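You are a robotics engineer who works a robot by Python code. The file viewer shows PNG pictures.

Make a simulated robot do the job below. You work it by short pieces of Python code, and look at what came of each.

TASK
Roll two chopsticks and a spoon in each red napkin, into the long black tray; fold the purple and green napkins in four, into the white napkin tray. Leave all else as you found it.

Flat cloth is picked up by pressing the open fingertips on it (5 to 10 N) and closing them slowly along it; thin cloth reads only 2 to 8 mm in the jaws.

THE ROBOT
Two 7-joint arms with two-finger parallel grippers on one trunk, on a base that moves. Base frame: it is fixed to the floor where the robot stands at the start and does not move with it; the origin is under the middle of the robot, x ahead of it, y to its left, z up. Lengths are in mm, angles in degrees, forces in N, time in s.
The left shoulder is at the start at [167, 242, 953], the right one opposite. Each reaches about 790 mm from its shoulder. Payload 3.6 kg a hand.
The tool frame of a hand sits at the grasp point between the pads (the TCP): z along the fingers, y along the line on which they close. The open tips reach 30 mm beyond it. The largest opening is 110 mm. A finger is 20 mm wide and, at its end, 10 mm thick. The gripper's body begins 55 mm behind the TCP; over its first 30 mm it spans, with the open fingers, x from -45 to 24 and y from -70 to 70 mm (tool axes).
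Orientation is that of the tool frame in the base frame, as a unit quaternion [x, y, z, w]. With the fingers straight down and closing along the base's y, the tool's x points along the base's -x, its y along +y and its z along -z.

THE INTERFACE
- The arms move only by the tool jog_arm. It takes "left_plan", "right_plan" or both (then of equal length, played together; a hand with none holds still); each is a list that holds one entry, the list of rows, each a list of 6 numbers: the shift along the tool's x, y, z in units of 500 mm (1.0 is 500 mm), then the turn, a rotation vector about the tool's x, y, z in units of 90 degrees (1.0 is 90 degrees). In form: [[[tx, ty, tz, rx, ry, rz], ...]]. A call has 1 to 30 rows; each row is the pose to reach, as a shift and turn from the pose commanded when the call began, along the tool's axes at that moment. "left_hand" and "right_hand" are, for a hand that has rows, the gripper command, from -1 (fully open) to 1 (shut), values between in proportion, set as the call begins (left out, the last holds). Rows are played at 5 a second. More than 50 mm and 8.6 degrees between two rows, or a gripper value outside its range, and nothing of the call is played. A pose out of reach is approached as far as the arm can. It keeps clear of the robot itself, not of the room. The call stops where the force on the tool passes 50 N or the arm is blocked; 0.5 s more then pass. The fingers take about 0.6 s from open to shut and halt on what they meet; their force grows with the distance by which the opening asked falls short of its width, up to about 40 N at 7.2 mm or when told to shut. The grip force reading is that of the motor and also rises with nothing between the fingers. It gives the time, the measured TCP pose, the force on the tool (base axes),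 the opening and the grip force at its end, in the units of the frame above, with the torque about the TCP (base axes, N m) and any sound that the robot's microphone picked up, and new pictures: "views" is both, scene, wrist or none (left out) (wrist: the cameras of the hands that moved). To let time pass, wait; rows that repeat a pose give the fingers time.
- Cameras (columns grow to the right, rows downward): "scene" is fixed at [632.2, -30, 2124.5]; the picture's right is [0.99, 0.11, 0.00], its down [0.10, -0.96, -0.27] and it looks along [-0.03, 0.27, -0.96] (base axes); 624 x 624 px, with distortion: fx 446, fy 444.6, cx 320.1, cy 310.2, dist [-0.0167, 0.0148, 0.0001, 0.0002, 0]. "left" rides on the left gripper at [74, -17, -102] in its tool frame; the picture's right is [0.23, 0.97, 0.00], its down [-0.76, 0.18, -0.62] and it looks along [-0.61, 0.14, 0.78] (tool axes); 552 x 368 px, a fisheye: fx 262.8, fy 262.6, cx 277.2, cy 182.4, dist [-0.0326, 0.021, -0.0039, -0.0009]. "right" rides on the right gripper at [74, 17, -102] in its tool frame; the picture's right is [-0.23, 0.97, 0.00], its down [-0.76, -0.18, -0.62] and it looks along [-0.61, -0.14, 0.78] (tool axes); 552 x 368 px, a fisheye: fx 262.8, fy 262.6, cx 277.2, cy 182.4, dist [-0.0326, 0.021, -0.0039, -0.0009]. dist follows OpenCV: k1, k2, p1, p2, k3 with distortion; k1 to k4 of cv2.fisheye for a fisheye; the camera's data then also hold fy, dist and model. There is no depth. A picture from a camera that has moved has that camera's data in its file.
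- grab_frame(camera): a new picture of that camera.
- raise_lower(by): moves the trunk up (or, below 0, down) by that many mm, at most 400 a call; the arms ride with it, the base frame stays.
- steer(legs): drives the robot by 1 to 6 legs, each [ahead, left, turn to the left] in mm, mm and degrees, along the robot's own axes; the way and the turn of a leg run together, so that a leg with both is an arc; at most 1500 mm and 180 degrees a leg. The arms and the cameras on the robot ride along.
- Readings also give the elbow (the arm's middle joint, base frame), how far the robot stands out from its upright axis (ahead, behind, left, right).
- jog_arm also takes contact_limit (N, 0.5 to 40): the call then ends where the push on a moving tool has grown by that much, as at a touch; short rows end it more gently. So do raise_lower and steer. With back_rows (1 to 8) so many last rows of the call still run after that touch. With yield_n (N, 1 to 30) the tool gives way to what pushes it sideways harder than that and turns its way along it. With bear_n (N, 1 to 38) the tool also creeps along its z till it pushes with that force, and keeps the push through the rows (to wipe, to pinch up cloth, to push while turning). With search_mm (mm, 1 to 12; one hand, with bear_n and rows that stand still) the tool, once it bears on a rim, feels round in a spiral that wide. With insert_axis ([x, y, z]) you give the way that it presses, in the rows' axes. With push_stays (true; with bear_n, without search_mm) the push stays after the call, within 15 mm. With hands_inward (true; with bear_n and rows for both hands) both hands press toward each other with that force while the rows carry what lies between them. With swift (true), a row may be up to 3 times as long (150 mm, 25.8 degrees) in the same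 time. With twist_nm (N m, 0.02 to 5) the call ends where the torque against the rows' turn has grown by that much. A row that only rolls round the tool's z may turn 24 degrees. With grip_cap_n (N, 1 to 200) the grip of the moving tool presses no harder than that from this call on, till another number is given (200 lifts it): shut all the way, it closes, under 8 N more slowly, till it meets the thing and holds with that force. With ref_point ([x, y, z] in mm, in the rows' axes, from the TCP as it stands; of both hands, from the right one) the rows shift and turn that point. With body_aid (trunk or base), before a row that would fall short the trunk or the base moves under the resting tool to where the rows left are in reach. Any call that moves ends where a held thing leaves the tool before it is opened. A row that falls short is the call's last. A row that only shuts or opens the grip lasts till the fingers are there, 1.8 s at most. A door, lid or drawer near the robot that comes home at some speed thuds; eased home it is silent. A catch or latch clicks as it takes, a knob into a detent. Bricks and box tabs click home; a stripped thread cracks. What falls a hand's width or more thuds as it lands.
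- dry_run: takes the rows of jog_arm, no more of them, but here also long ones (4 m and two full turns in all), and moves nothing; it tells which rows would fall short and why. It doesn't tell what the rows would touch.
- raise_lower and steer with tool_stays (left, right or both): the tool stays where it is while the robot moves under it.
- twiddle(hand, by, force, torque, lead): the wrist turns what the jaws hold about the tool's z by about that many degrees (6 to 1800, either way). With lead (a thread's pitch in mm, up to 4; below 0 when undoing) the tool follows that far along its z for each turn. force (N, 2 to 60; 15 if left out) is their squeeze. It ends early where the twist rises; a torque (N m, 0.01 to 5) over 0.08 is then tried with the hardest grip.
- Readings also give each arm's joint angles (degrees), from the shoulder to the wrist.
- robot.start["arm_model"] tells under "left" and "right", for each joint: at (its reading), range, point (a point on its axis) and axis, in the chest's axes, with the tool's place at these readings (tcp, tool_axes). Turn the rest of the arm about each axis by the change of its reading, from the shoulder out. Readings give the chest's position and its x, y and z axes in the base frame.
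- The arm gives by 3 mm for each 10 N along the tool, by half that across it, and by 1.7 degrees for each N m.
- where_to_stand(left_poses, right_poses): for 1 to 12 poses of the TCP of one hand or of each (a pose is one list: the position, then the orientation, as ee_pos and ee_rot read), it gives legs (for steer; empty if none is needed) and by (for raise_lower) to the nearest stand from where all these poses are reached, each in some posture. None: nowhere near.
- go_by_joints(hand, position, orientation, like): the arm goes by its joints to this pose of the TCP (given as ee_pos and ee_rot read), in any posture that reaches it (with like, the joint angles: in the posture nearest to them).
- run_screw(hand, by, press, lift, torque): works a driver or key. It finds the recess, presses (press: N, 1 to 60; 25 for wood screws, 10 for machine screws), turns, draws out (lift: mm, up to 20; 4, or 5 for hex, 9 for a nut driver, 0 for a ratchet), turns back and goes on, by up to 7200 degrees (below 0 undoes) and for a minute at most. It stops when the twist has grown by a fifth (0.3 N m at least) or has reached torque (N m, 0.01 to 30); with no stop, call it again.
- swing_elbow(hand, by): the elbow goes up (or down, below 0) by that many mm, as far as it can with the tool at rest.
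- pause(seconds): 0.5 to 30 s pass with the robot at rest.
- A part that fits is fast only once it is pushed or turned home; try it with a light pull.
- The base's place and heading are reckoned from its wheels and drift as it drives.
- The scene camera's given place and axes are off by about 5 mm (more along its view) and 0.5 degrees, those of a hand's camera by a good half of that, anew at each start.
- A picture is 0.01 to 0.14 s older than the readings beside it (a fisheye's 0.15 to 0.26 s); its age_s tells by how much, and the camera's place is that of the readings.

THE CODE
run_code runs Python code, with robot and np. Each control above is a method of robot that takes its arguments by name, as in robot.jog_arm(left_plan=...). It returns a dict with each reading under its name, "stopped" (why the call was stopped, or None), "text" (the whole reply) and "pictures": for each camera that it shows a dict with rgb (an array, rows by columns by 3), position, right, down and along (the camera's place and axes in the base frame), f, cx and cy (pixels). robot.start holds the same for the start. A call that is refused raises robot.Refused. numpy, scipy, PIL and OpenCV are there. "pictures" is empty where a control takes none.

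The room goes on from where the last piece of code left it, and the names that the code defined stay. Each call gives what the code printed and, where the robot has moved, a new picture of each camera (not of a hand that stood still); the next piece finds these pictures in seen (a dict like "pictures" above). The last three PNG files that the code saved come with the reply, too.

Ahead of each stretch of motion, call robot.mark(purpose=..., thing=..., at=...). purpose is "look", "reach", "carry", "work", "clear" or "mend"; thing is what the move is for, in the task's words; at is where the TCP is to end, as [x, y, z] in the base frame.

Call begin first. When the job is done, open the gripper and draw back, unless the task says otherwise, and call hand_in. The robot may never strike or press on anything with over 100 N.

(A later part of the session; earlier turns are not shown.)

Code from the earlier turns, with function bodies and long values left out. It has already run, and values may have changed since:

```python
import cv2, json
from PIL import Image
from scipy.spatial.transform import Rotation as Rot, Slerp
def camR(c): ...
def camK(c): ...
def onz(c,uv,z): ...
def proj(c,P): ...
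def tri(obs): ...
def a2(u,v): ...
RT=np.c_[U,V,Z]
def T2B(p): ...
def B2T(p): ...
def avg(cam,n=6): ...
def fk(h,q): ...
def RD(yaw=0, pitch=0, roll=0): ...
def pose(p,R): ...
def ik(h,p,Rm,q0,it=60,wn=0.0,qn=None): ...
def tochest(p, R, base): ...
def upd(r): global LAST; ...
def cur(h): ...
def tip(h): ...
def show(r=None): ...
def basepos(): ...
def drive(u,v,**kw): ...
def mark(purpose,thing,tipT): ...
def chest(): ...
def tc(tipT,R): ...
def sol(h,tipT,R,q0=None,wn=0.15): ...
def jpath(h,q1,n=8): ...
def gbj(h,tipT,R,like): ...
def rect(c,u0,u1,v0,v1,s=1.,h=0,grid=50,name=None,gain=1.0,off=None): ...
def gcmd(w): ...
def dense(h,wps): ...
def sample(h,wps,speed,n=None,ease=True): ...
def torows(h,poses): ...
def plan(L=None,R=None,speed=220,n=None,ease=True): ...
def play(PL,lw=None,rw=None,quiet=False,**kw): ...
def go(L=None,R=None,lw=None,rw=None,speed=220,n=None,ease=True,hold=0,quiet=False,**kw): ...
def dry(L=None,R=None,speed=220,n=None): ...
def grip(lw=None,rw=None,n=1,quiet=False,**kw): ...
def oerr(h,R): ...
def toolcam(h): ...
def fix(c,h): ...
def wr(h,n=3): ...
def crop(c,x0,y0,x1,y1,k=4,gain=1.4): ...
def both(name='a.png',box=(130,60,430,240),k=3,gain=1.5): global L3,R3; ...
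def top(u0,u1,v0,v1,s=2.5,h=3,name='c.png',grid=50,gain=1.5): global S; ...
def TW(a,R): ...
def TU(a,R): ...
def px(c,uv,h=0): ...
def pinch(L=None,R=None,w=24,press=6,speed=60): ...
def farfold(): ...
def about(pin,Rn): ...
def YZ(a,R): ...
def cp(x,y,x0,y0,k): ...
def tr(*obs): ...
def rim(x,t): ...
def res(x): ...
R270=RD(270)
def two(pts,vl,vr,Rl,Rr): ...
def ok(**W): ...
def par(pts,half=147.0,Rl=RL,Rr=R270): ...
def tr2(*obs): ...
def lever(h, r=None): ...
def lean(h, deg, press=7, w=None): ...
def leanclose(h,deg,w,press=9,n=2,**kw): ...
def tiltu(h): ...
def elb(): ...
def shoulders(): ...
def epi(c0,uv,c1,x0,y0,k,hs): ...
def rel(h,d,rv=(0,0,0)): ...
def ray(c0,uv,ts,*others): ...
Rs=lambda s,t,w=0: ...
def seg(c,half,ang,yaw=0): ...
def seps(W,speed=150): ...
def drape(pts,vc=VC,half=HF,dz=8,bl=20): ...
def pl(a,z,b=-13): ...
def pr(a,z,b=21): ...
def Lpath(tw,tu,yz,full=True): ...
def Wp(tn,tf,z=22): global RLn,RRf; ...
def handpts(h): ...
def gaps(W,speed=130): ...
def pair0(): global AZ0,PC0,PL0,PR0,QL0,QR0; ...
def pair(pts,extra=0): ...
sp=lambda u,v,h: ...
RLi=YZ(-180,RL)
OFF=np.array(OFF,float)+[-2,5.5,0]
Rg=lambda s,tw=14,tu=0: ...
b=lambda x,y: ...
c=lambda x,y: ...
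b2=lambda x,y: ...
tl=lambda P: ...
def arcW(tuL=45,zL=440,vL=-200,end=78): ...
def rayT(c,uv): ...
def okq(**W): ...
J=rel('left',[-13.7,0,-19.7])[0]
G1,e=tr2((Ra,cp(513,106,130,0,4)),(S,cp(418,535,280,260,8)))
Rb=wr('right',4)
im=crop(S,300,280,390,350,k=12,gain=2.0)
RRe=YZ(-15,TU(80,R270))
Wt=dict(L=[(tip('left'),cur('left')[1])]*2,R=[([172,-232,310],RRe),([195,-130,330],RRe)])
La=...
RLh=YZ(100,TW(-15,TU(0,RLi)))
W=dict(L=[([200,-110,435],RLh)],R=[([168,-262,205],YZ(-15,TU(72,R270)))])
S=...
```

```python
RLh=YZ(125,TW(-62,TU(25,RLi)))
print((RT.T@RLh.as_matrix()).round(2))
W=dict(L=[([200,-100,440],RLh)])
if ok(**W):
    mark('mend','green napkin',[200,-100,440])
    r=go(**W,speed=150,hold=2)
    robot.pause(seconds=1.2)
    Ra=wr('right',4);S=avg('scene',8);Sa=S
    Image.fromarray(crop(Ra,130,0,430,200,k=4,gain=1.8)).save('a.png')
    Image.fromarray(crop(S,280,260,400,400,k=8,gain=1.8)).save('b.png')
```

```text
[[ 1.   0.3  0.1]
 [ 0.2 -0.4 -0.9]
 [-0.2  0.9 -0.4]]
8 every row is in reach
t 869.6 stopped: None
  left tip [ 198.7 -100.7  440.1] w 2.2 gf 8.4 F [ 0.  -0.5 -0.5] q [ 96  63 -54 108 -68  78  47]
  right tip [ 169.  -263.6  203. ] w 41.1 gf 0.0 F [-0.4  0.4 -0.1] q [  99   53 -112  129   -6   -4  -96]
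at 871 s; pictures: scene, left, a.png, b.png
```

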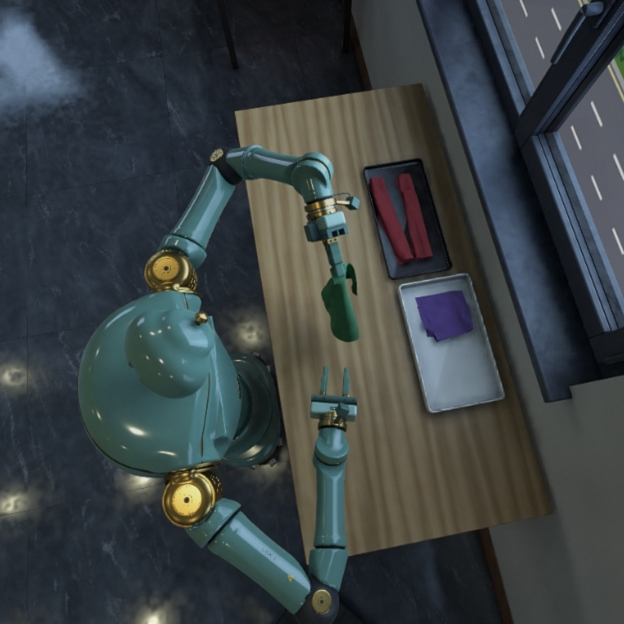

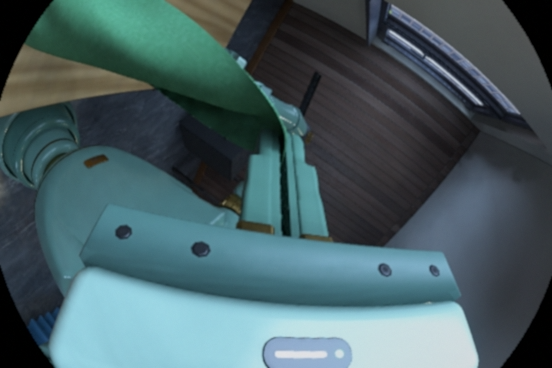

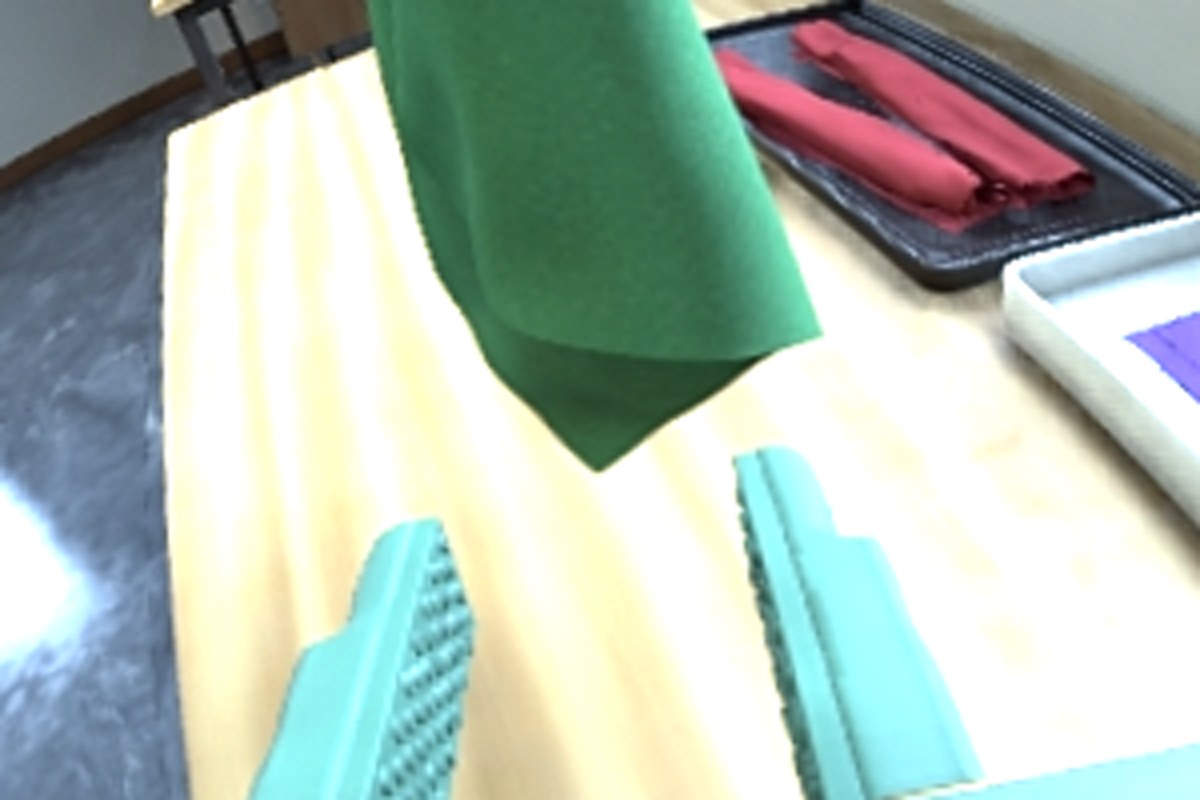

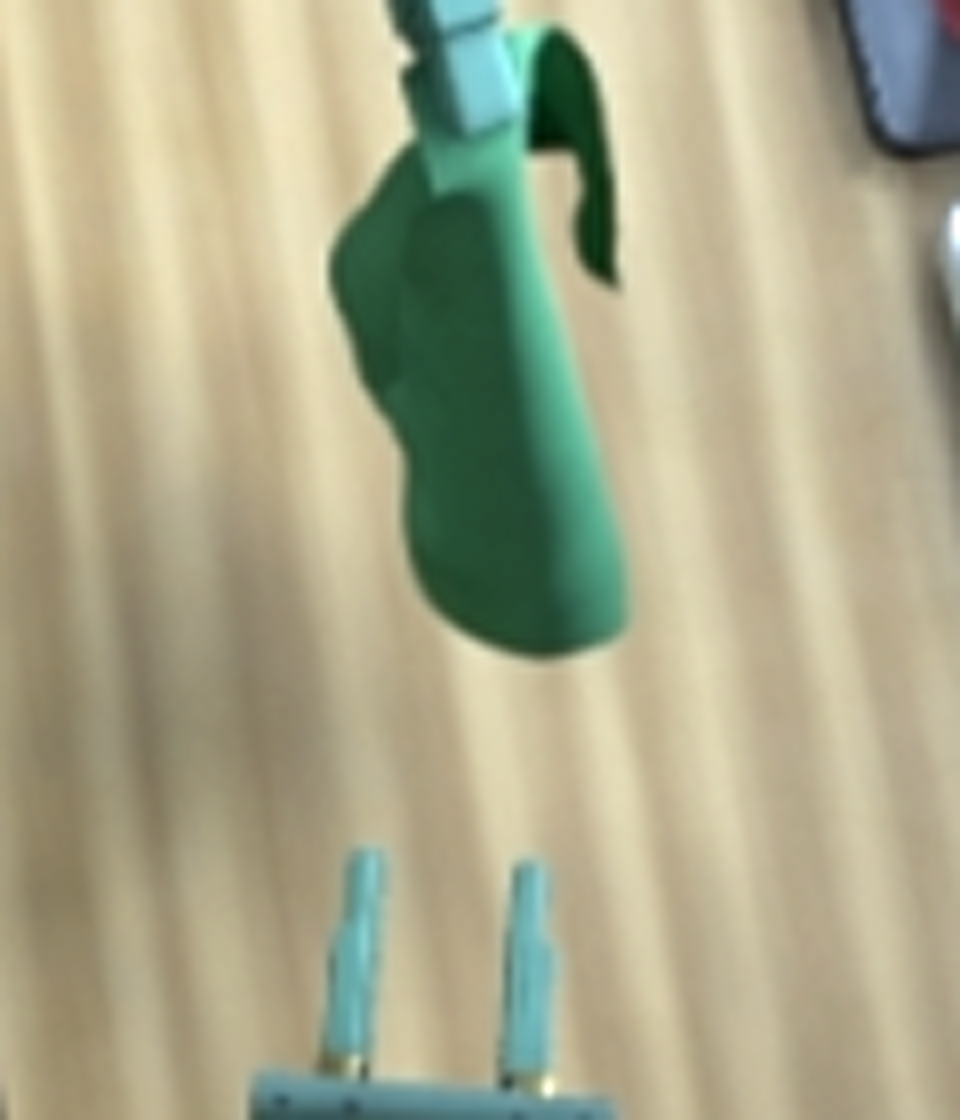

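```python
La=wr('left',4);S=avg('scene',8);Ra=wr('right',3)
Image.fromarray(crop(La,0,0,300,180,k=4,gain=1.5)).save('a.png')
Image.fromarray(crop(S,310,255,380,350,k=12,gain=1.8)).save('b.png')
J=rel('left',[-13.7,0,-19.7])[0];print(J.round())
print(tr2((La,(25,42)),(S,cp(615,290,280,260,8))))
print(tr2((Ra,cp(820,335,130,0,4)),(S,cp(630,620,280,260,8))))
print(tr2((Ra,cp(650,358,130,0,4)),(S,cp(500,650,280,260,8))))
```

```text
[183. -86. 451.]
(array([224.4, -60.4, 213.4]), [42.9, 42.9])
(array([ 246.4, -185.7,  160.8]), [1.3, 1.3])
(array([ 201.2, -191.4,  175.4]), [0.3, 0.3])
at 874 s; pictures: a.png, b.png
```

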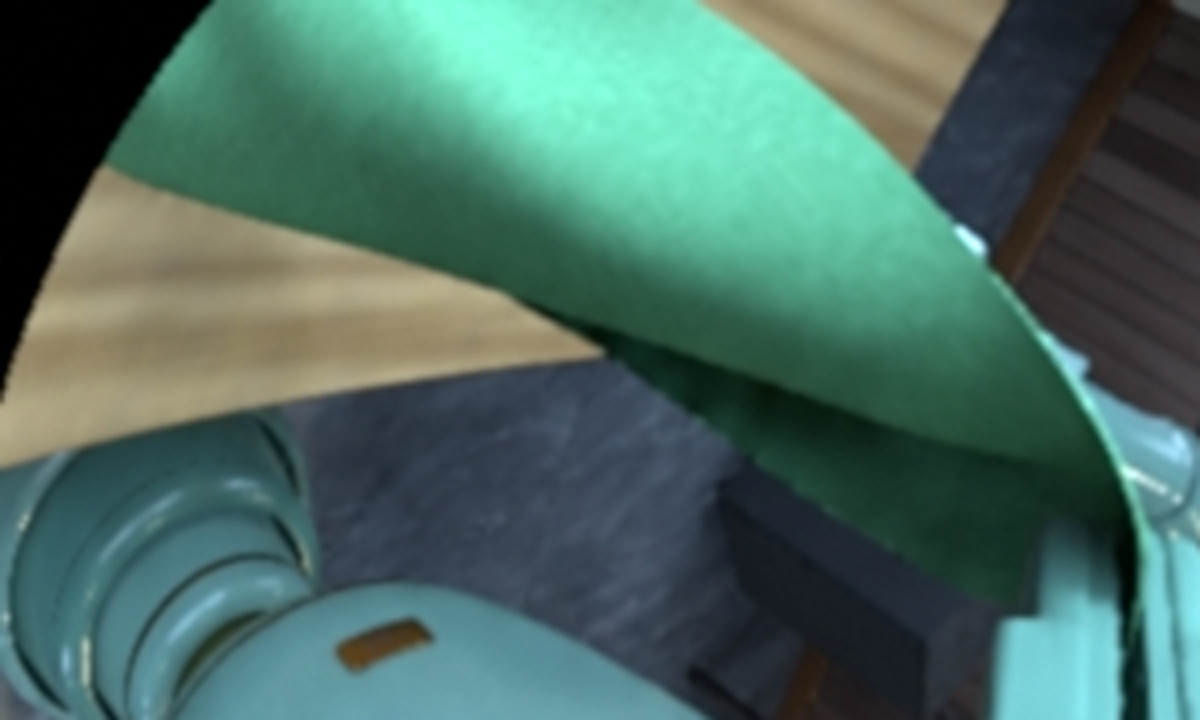

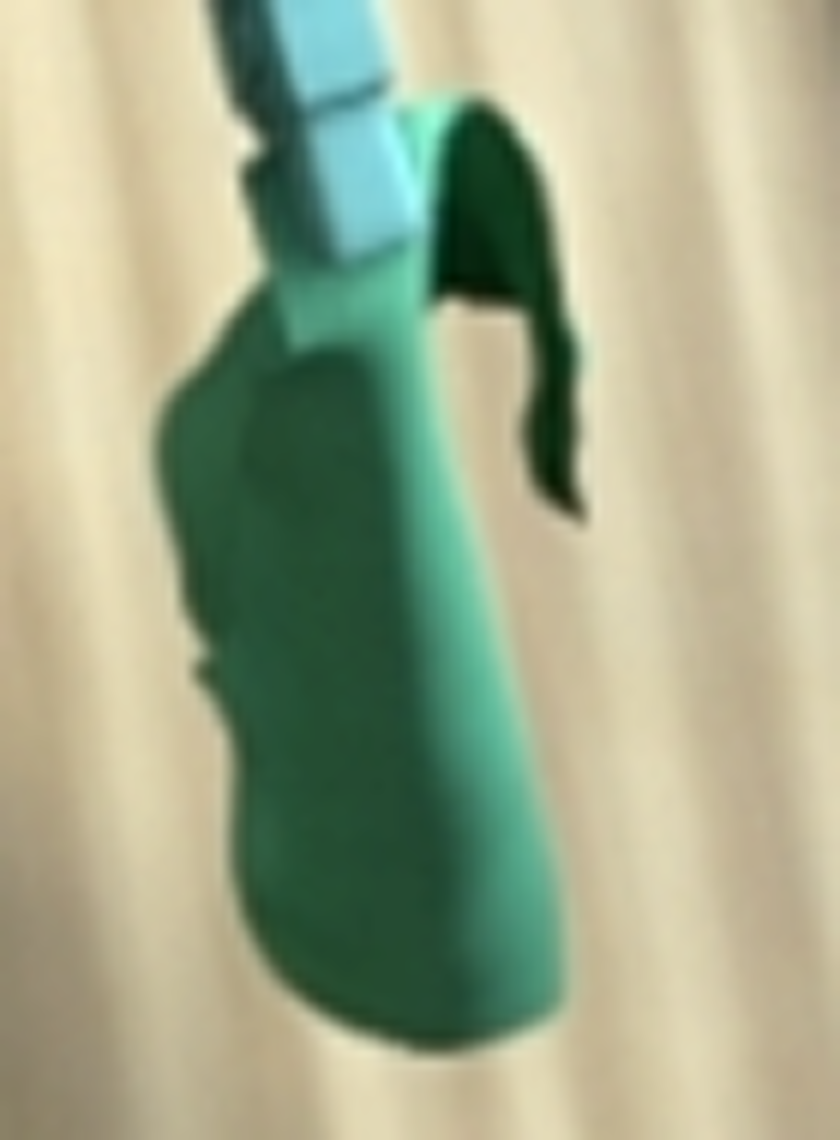

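```python
for z in (175,190,205):
    P=px(S,cp(585,520,310,255,12),z);print(P.round(),np.linalg.norm(P-J).round())
RL0=cur('left')[1];RLh=YZ(-40,RL0)
RRe=TU(72,R270)
W=dict(L=[([197,-112,440],YZ(-14,RL0)),([188,-165,440],RLh)],R=[([235,-305,198],YZ(-7,RRe)),([268,-252,192],RRe)])
print(gaps(W))
if ok(**W):
    mark('mend','green napkin',[268,-252,192])
    r=go(**W,speed=130,n=12,rw=30,hold=2)
    robot.pause(seconds=1.2)
    Ra=wr('right',4);S=avg('scene',8);Sa=S
    Image.fromarray(crop(Ra,130,0,430,200,k=4,gain=1.8)).save('a.png')
    Image.fromarray(crop(S,300,280,400,400,k=9,gain=1.8)).save('b.png')
```

```text
[268. -81. 175.] 289.0
[266. -85. 190.] 274.0
[264. -90. 205.] 259.0
[353, 368, 368, 356, 325, 286, 259]
7 every row is in reach
t 877.3 stopped: None
  left tip [ 187.5 -164.   438.7] w 2.2 gf 8.4 F [-0.4  0.  -0.8] q [102  36 -62  80 -69 115   4]
  right tip [ 266.6 -250.6  191.7] w 30.9 gf 0.1 F [0.7 0.3 0.6] q [  99   38 -110   92  -14   38 -109]
at 879 s; pictures: scene, right, left, a.png, b.png
```

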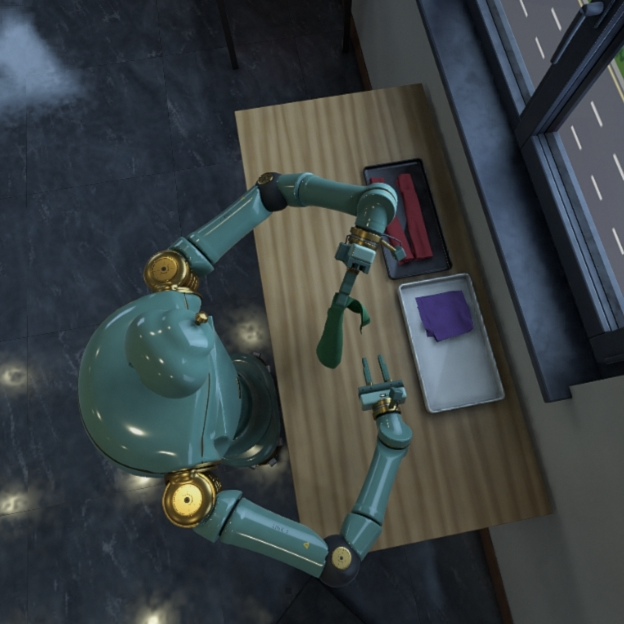

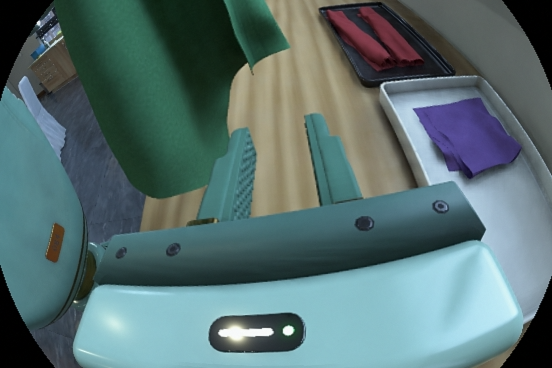

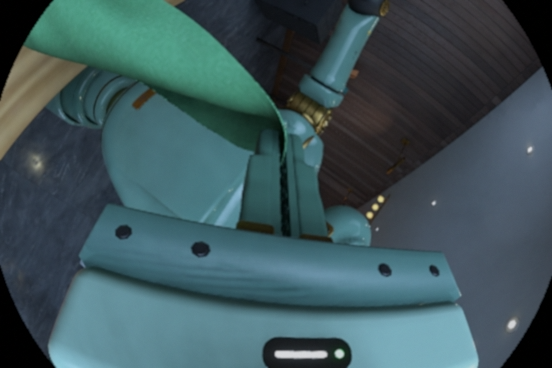

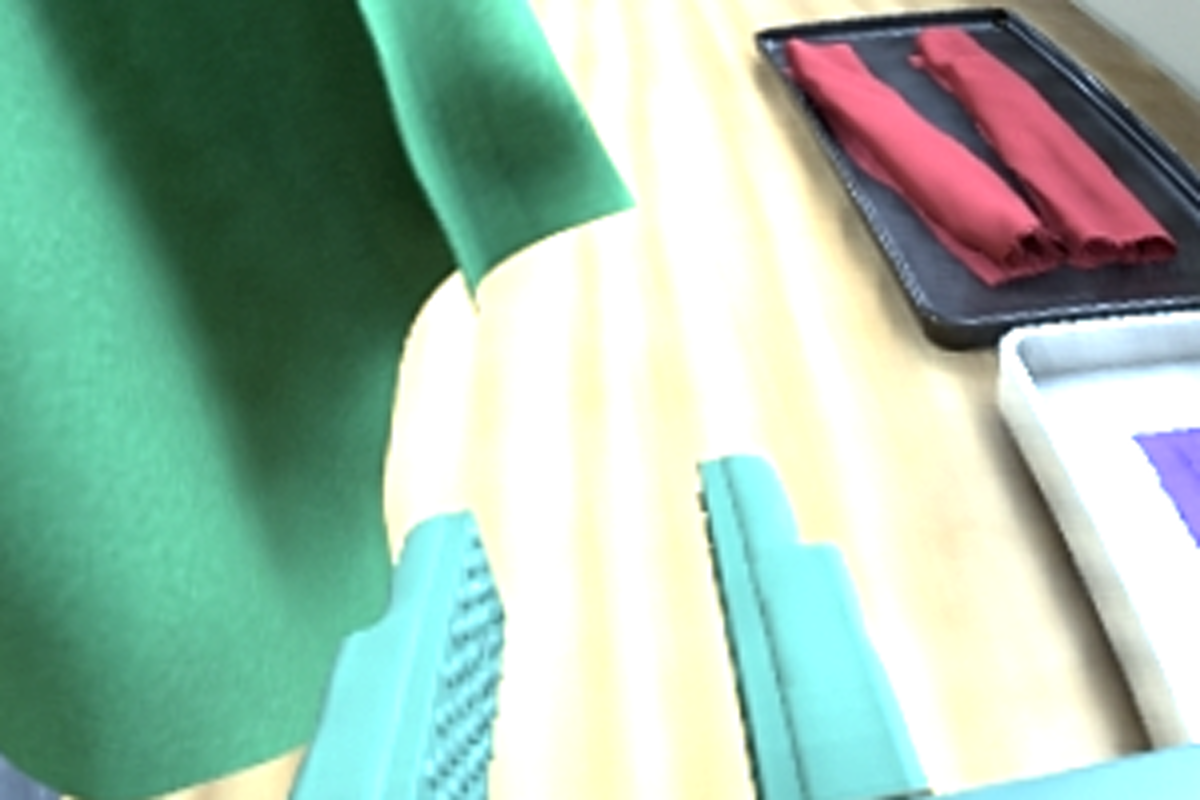

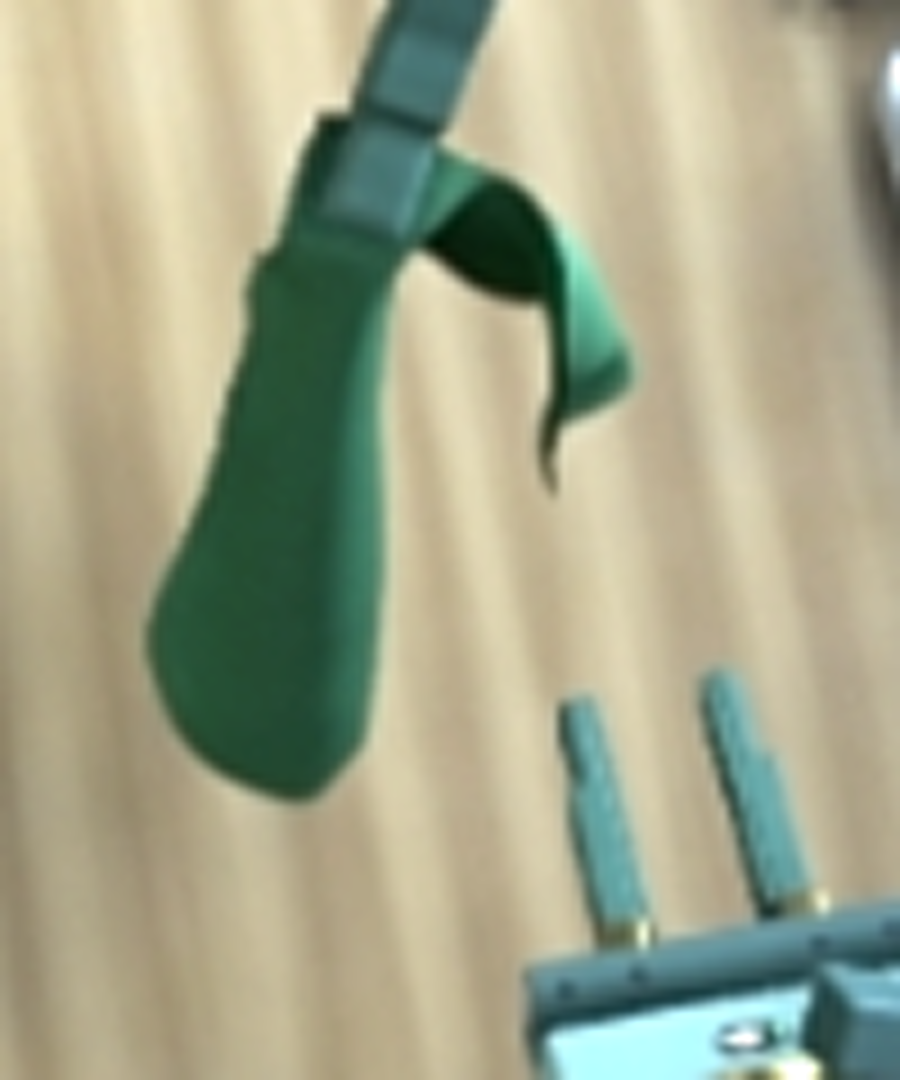

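```python
Ra=wr('right',4);S=avg('scene',8)
Image.fromarray(np.hstack([crop(Ra,210,0,310,100,k=8,gain=1.5),crop(S,340,295,390,345,k=16,gain=1.6)])).save('a.png')
J=rel('left',[-13.7,0,-19.7])[0]
G1,e=tr2((Ra,cp(478,312,130,0,4)),(S,cp(553,493,300,280,9)));print(G1,e,np.linalg.norm(G1-J))
print(tr2((Ra,cp(635,205,130,0,4)),(S,cp(630,375,300,280,9))))
print(tr2((Ra,cp(530,243,130,0,4)),(S,cp(570,422,300,280,9))))
print(tr2((Ra,cp(415,170,130,0,4)),(S,cp(548,440,300,280,9))))
print(tr2((Ra,cp(362,10,130,0,4)),(S,cp(560,390,300,280,9))))
```

```text
[ 250.9 -187.9  197.3] [0.5, 0.5] 264.8162831070732
(array([ 282.5, -156.1,  195. ]), [0.9, 0.9])
(array([ 261. , -167.7,  197.9]), [0.3, 0.3])
(array([ 248.1, -178.5,  225.9]), [1.4, 1.4])
(array([ 249. , -172.3,  257.7]), [2.4, 2.4])
at 881 s; pictures: a.png
```

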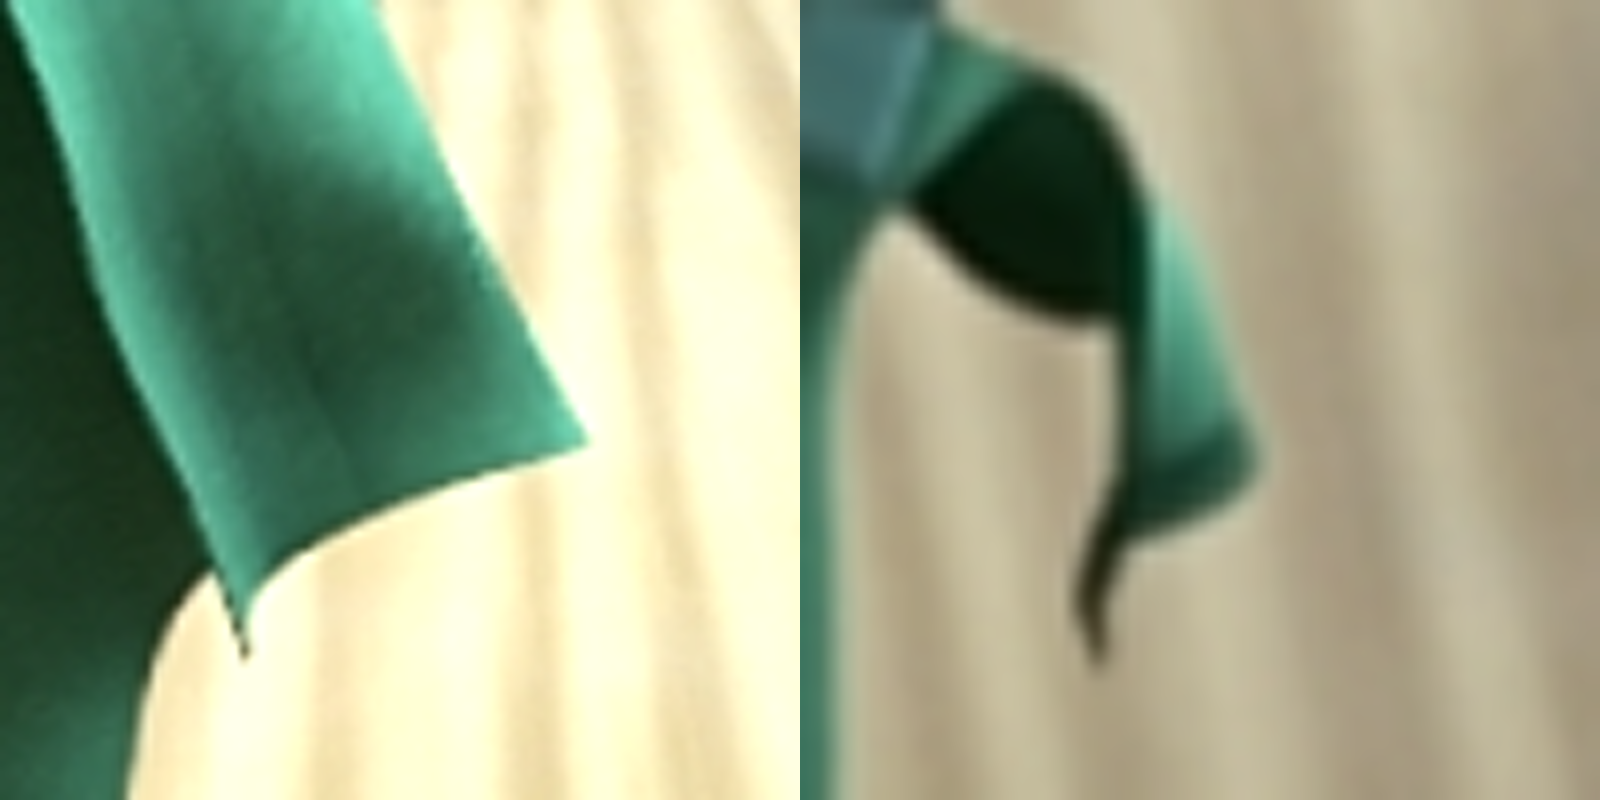

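```python
RRe=YZ(-12,TU(80,R270))
W=dict(R=[([248,-212,207],YZ(-7,TU(77,R270))),([254,-166,205],RRe)])
if ok(**W):
    mark('reach','green napkin',[254,-166,205])
    r=go(**W,speed=90,rw=34,hold=2)
    Ra=wr('right',4);S=avg('scene',8)
    Image.fromarray(np.hstack([crop(Ra,200,60,360,220,k=5,gain=1.5),crop(S,340,300,390,350,k=16,gain=1.6)])).save('a.png')
```

```text
4 every row is in reach
t 884.3 stopped: None
  left tip [ 187.6 -163.9  438.7] w 2.2 gf 8.8 F [0.8 0.5 0.3] q [102  36 -62  80 -69 115   4]
  right tip [ 256.8 -166.   206.2] w 33.9 gf 0.0 F [-0.6  0.2  0.3] q [  87   32  -97  102   -5    7 -104]
at 884 s; pictures: scene, right, a.png
```

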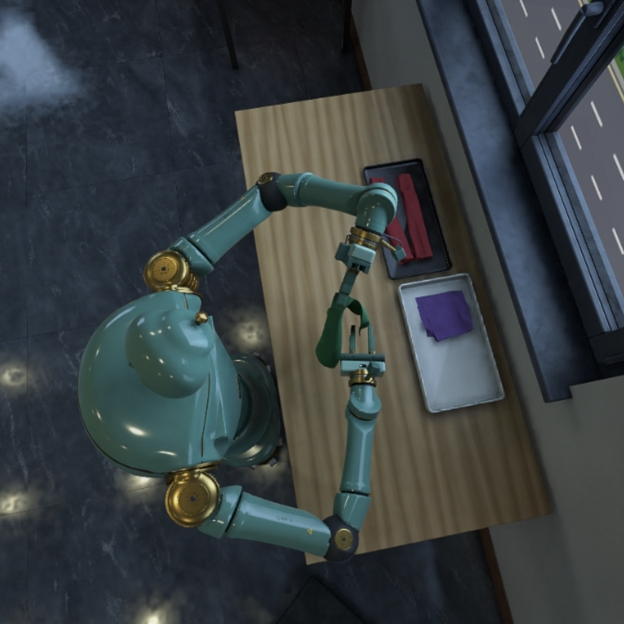

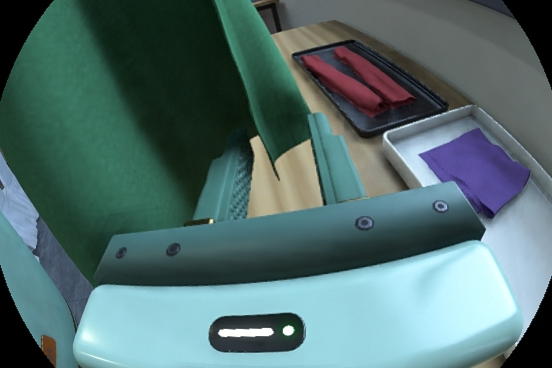

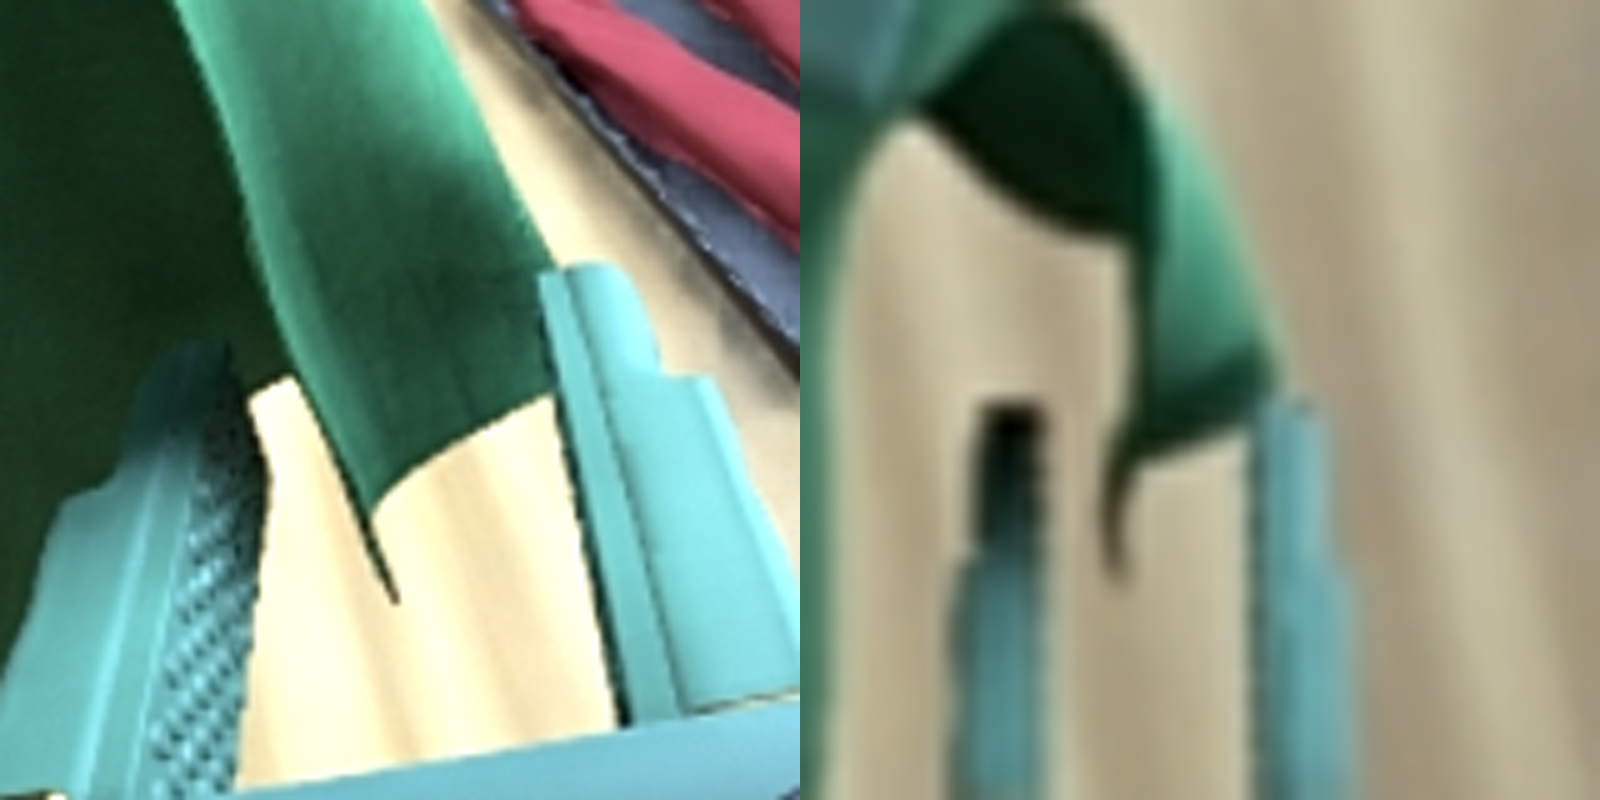

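```python
G1,e=tr2((Ra,cp(398,603,200,60,5)),(S,cp(1118-800,580,340,300,16)));p,Rr=cur('right')
loc=Rr.inv().apply(RT@(G1-tip('right')));print(G1,e,loc.round(1))
if -19<loc[0]<-5:
    r=grip(rw=0,n=7,grip_cap_n=7.5)
    Ra=wr('right',4);S=avg('scene',8)
    Image.fromarray(np.hstack([crop(Ra,200,60,360,220,k=5,gain=1.5),crop(S,340,300,390,350,k=16,gain=1.6)])).save('a.png')
```

```text
[ 247.3 -190.3  195.8] [0.6, 0.6] [-14.9  -4.2 -23.4]
t 887.9 stopped: None
  left tip [ 187.6 -163.9  438.6] w 2.2 gf 8.4 F [0.5 0.  0.6] q [102  37 -62  80 -69 115   4]
  right tip [ 256.9 -166.2  206. ] w 2.0 gf 8.5 F [ 0.3 -1.1 -1.1] q [  87   32  -97  102   -5    7 -104]
at 888 s; pictures: scene, right, a.png
```

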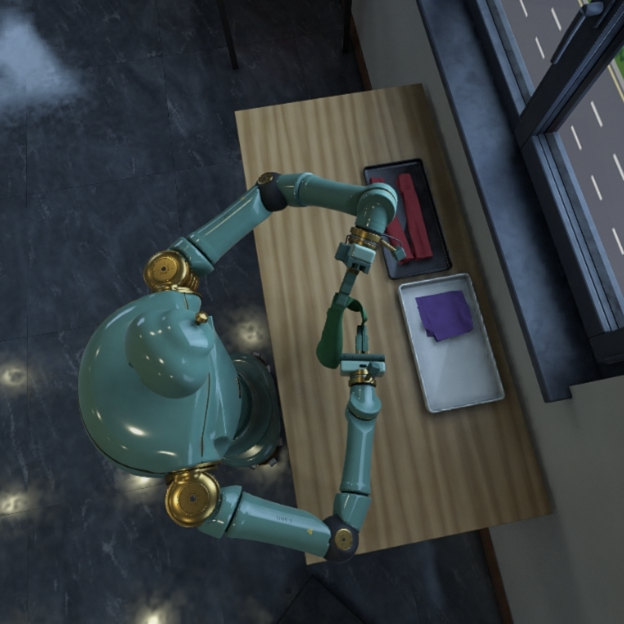

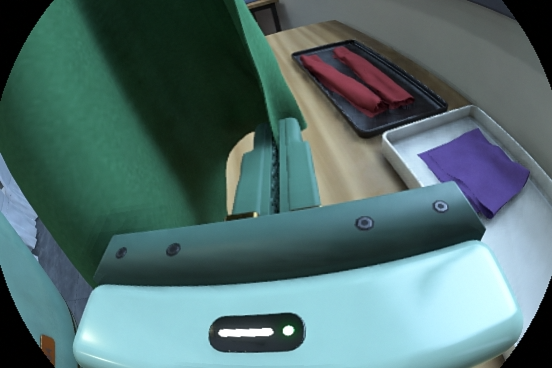

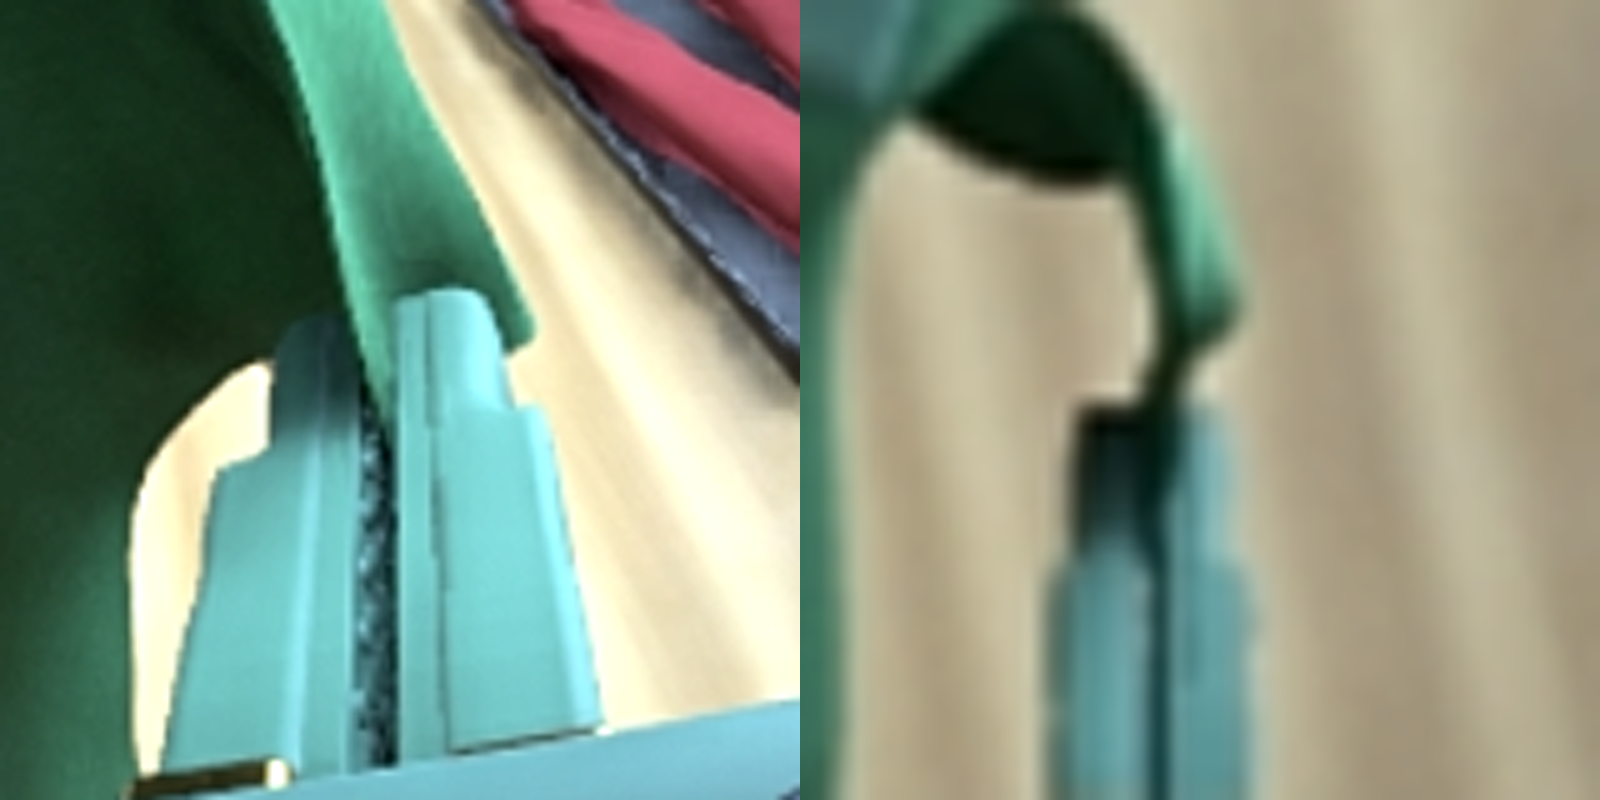

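```python
RL0=cur('left')[1]
RLe=TW(8,TU(-8,RLi));RRe=TW(8,TU(8,R270))
from scipy.spatial.transform import Slerp
def sl(A,B,f): return Slerp([0,1],Rot.concatenate([A,B]))(f)
RR0=cur('right')[1]
W=dict(L=[([180,-172,425],sl(RL0,RLe,.33)),([160,-190,375],sl(RL0,RLe,.67)),([135,-210,312],RLe)],
       R=[([222,-300,225],sl(RR0,RRe,.33)),([175,-410,275],sl(RR0,RRe,.67)),([135,-460,312],RRe)])
print(seps(W),gaps(W))
if ok(**W):
    mark('carry','green napkin',[135,-460,312])
    r=go(**W,speed=170,hold=2)
    robot.pause(seconds=0.6)
    both('g0.png',box=(0,0,552,260),k=2)
    top(0,500,-650,-50,s=1.8,name='t0.png')
```

```text
[242, 240, 238, 236, 236, 235, 232, 229, 229, 232, 236, 241, 247, 250] [207, 215, 219, 220, 219, 215, 203, 188, 171, 154, 138, 119, 101, 83, 76]
14 every row is in reach
t 891.7 stopped: None
  left tip [ 137.2 -210.1  313.3] w 2.2 gf 8.2 F [ 0.4 -0.1  0.9] q [ 118   27  -79  117 -111  111  -34]
  right tip [ 132.  -462.2  308.7] w 2.0 gf 9.0 F [ 0.   0.5 -0.6] q [ 170   48 -140  128  -75   76  -56]
at 893 s; pictures: scene, right, left, g0.png, t0.png
```

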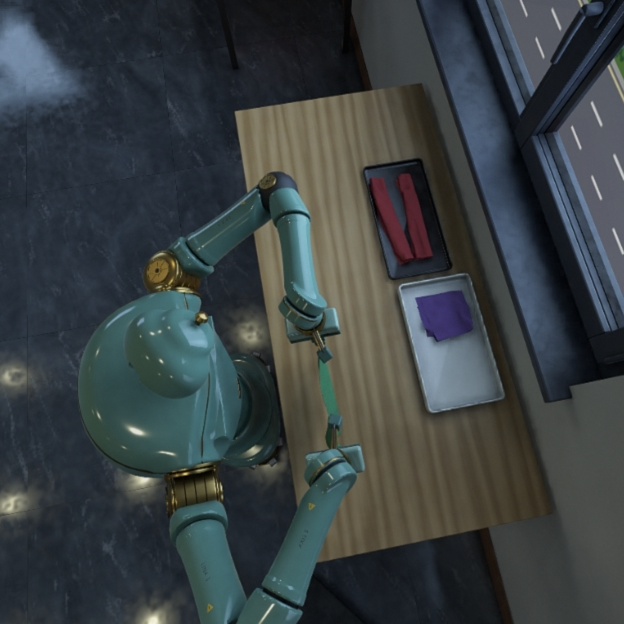

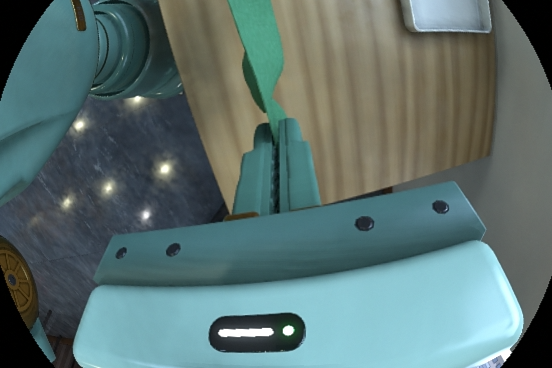

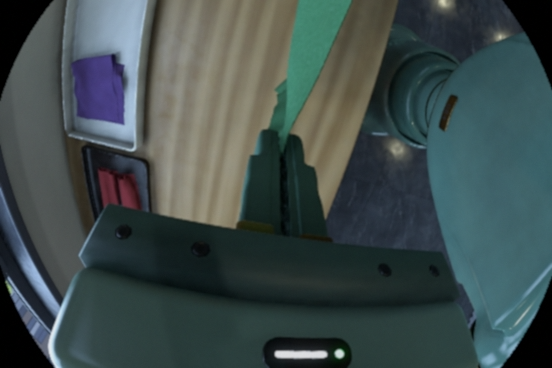

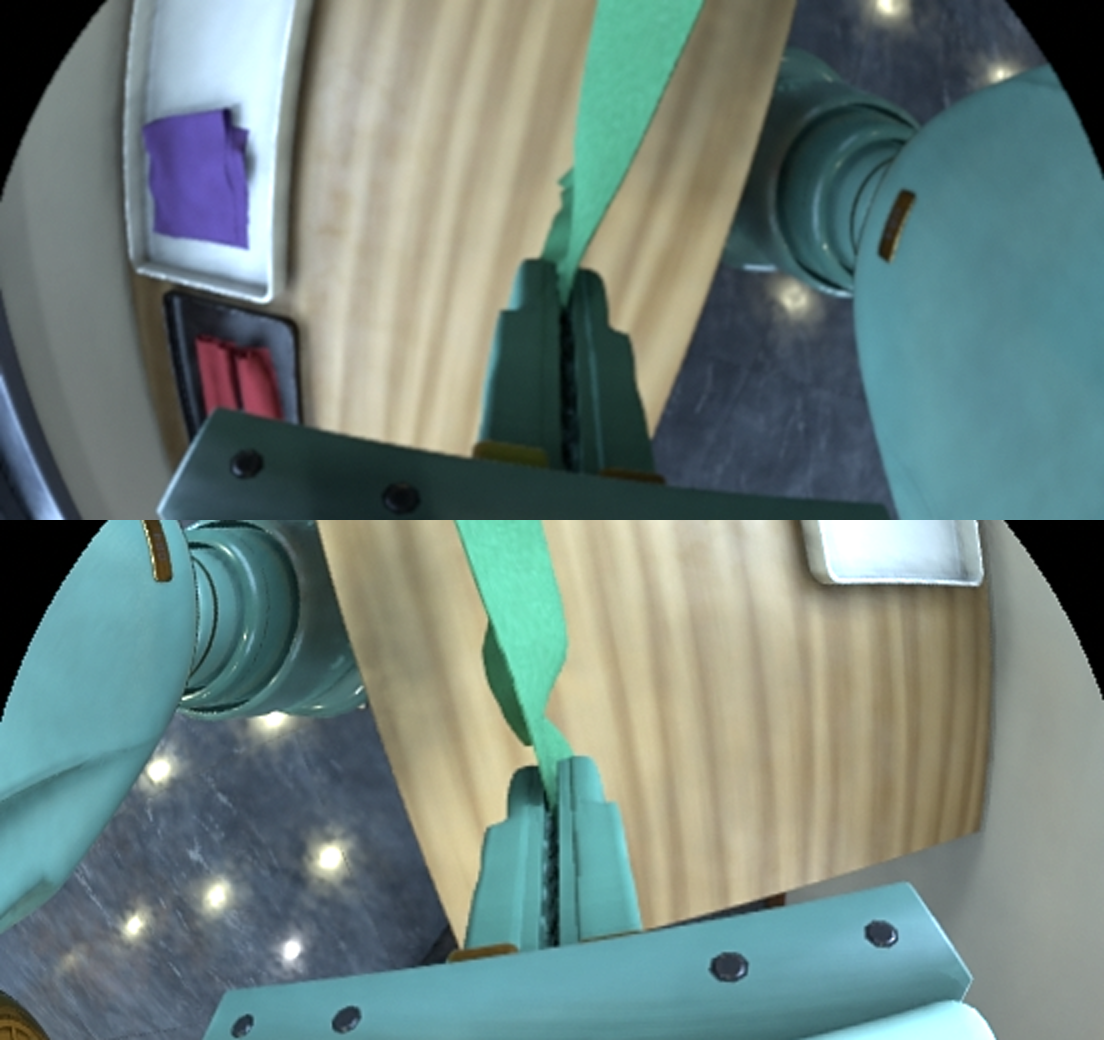

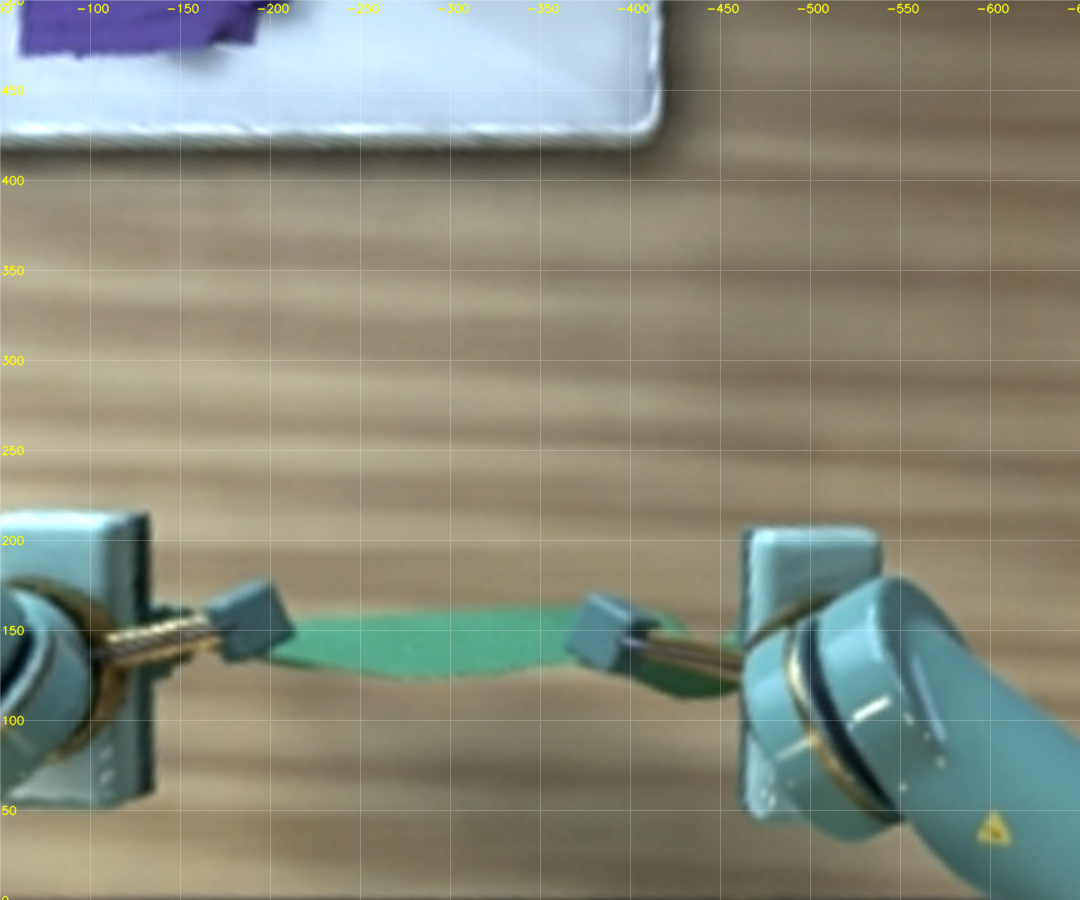

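```python
def drapeG(pts,vc=-335,half=129.5,tu=10):
    return dict(L=[([u,vc+half,z],TW(t,TU(-tu,RLi))) for u,z,t in pts],R=[([u,vc-half,z],TW(t,TU(tu,R270))) for u,z,t in pts])
W=drapeG([(122,296,6),(128,272,4),(157,252,2),(192,225,2),(258,172,4),(315,115,10)])
print(gaps(W),seps(W))
if ok(**W):
    mark('work','green napkin',[315,-335,115])
    r=go(**W,speed=110,hold=1)
    top(0,450,-600,-100,s=2.2,name='t0.png')
    both('g0.png',box=(0,0,552,260),k=2)
```

```text
[88, 94, 94, 94, 94, 94, 94, 94, 94, 94, 94, 94, 94] [258, 259, 259, 259, 259, 259, 259, 259, 259, 259, 259]
8 every row is in reach
t 897.0 stopped: None
  left tip [ 314.7 -206.3  116.5] w 2.2 gf 8.7 F [-0.  -0.1 -0.4] q [  96   22  -93   86 -124   86  -50]
  right tip [ 318.  -459.2  118.3] w 2.0 gf 8.2 F [0.6 0.2 0.6] q [ 118   39 -125   92  -92   61  -61]
at 897 s; pictures: scene, right, left, t0.png, g0.png
```

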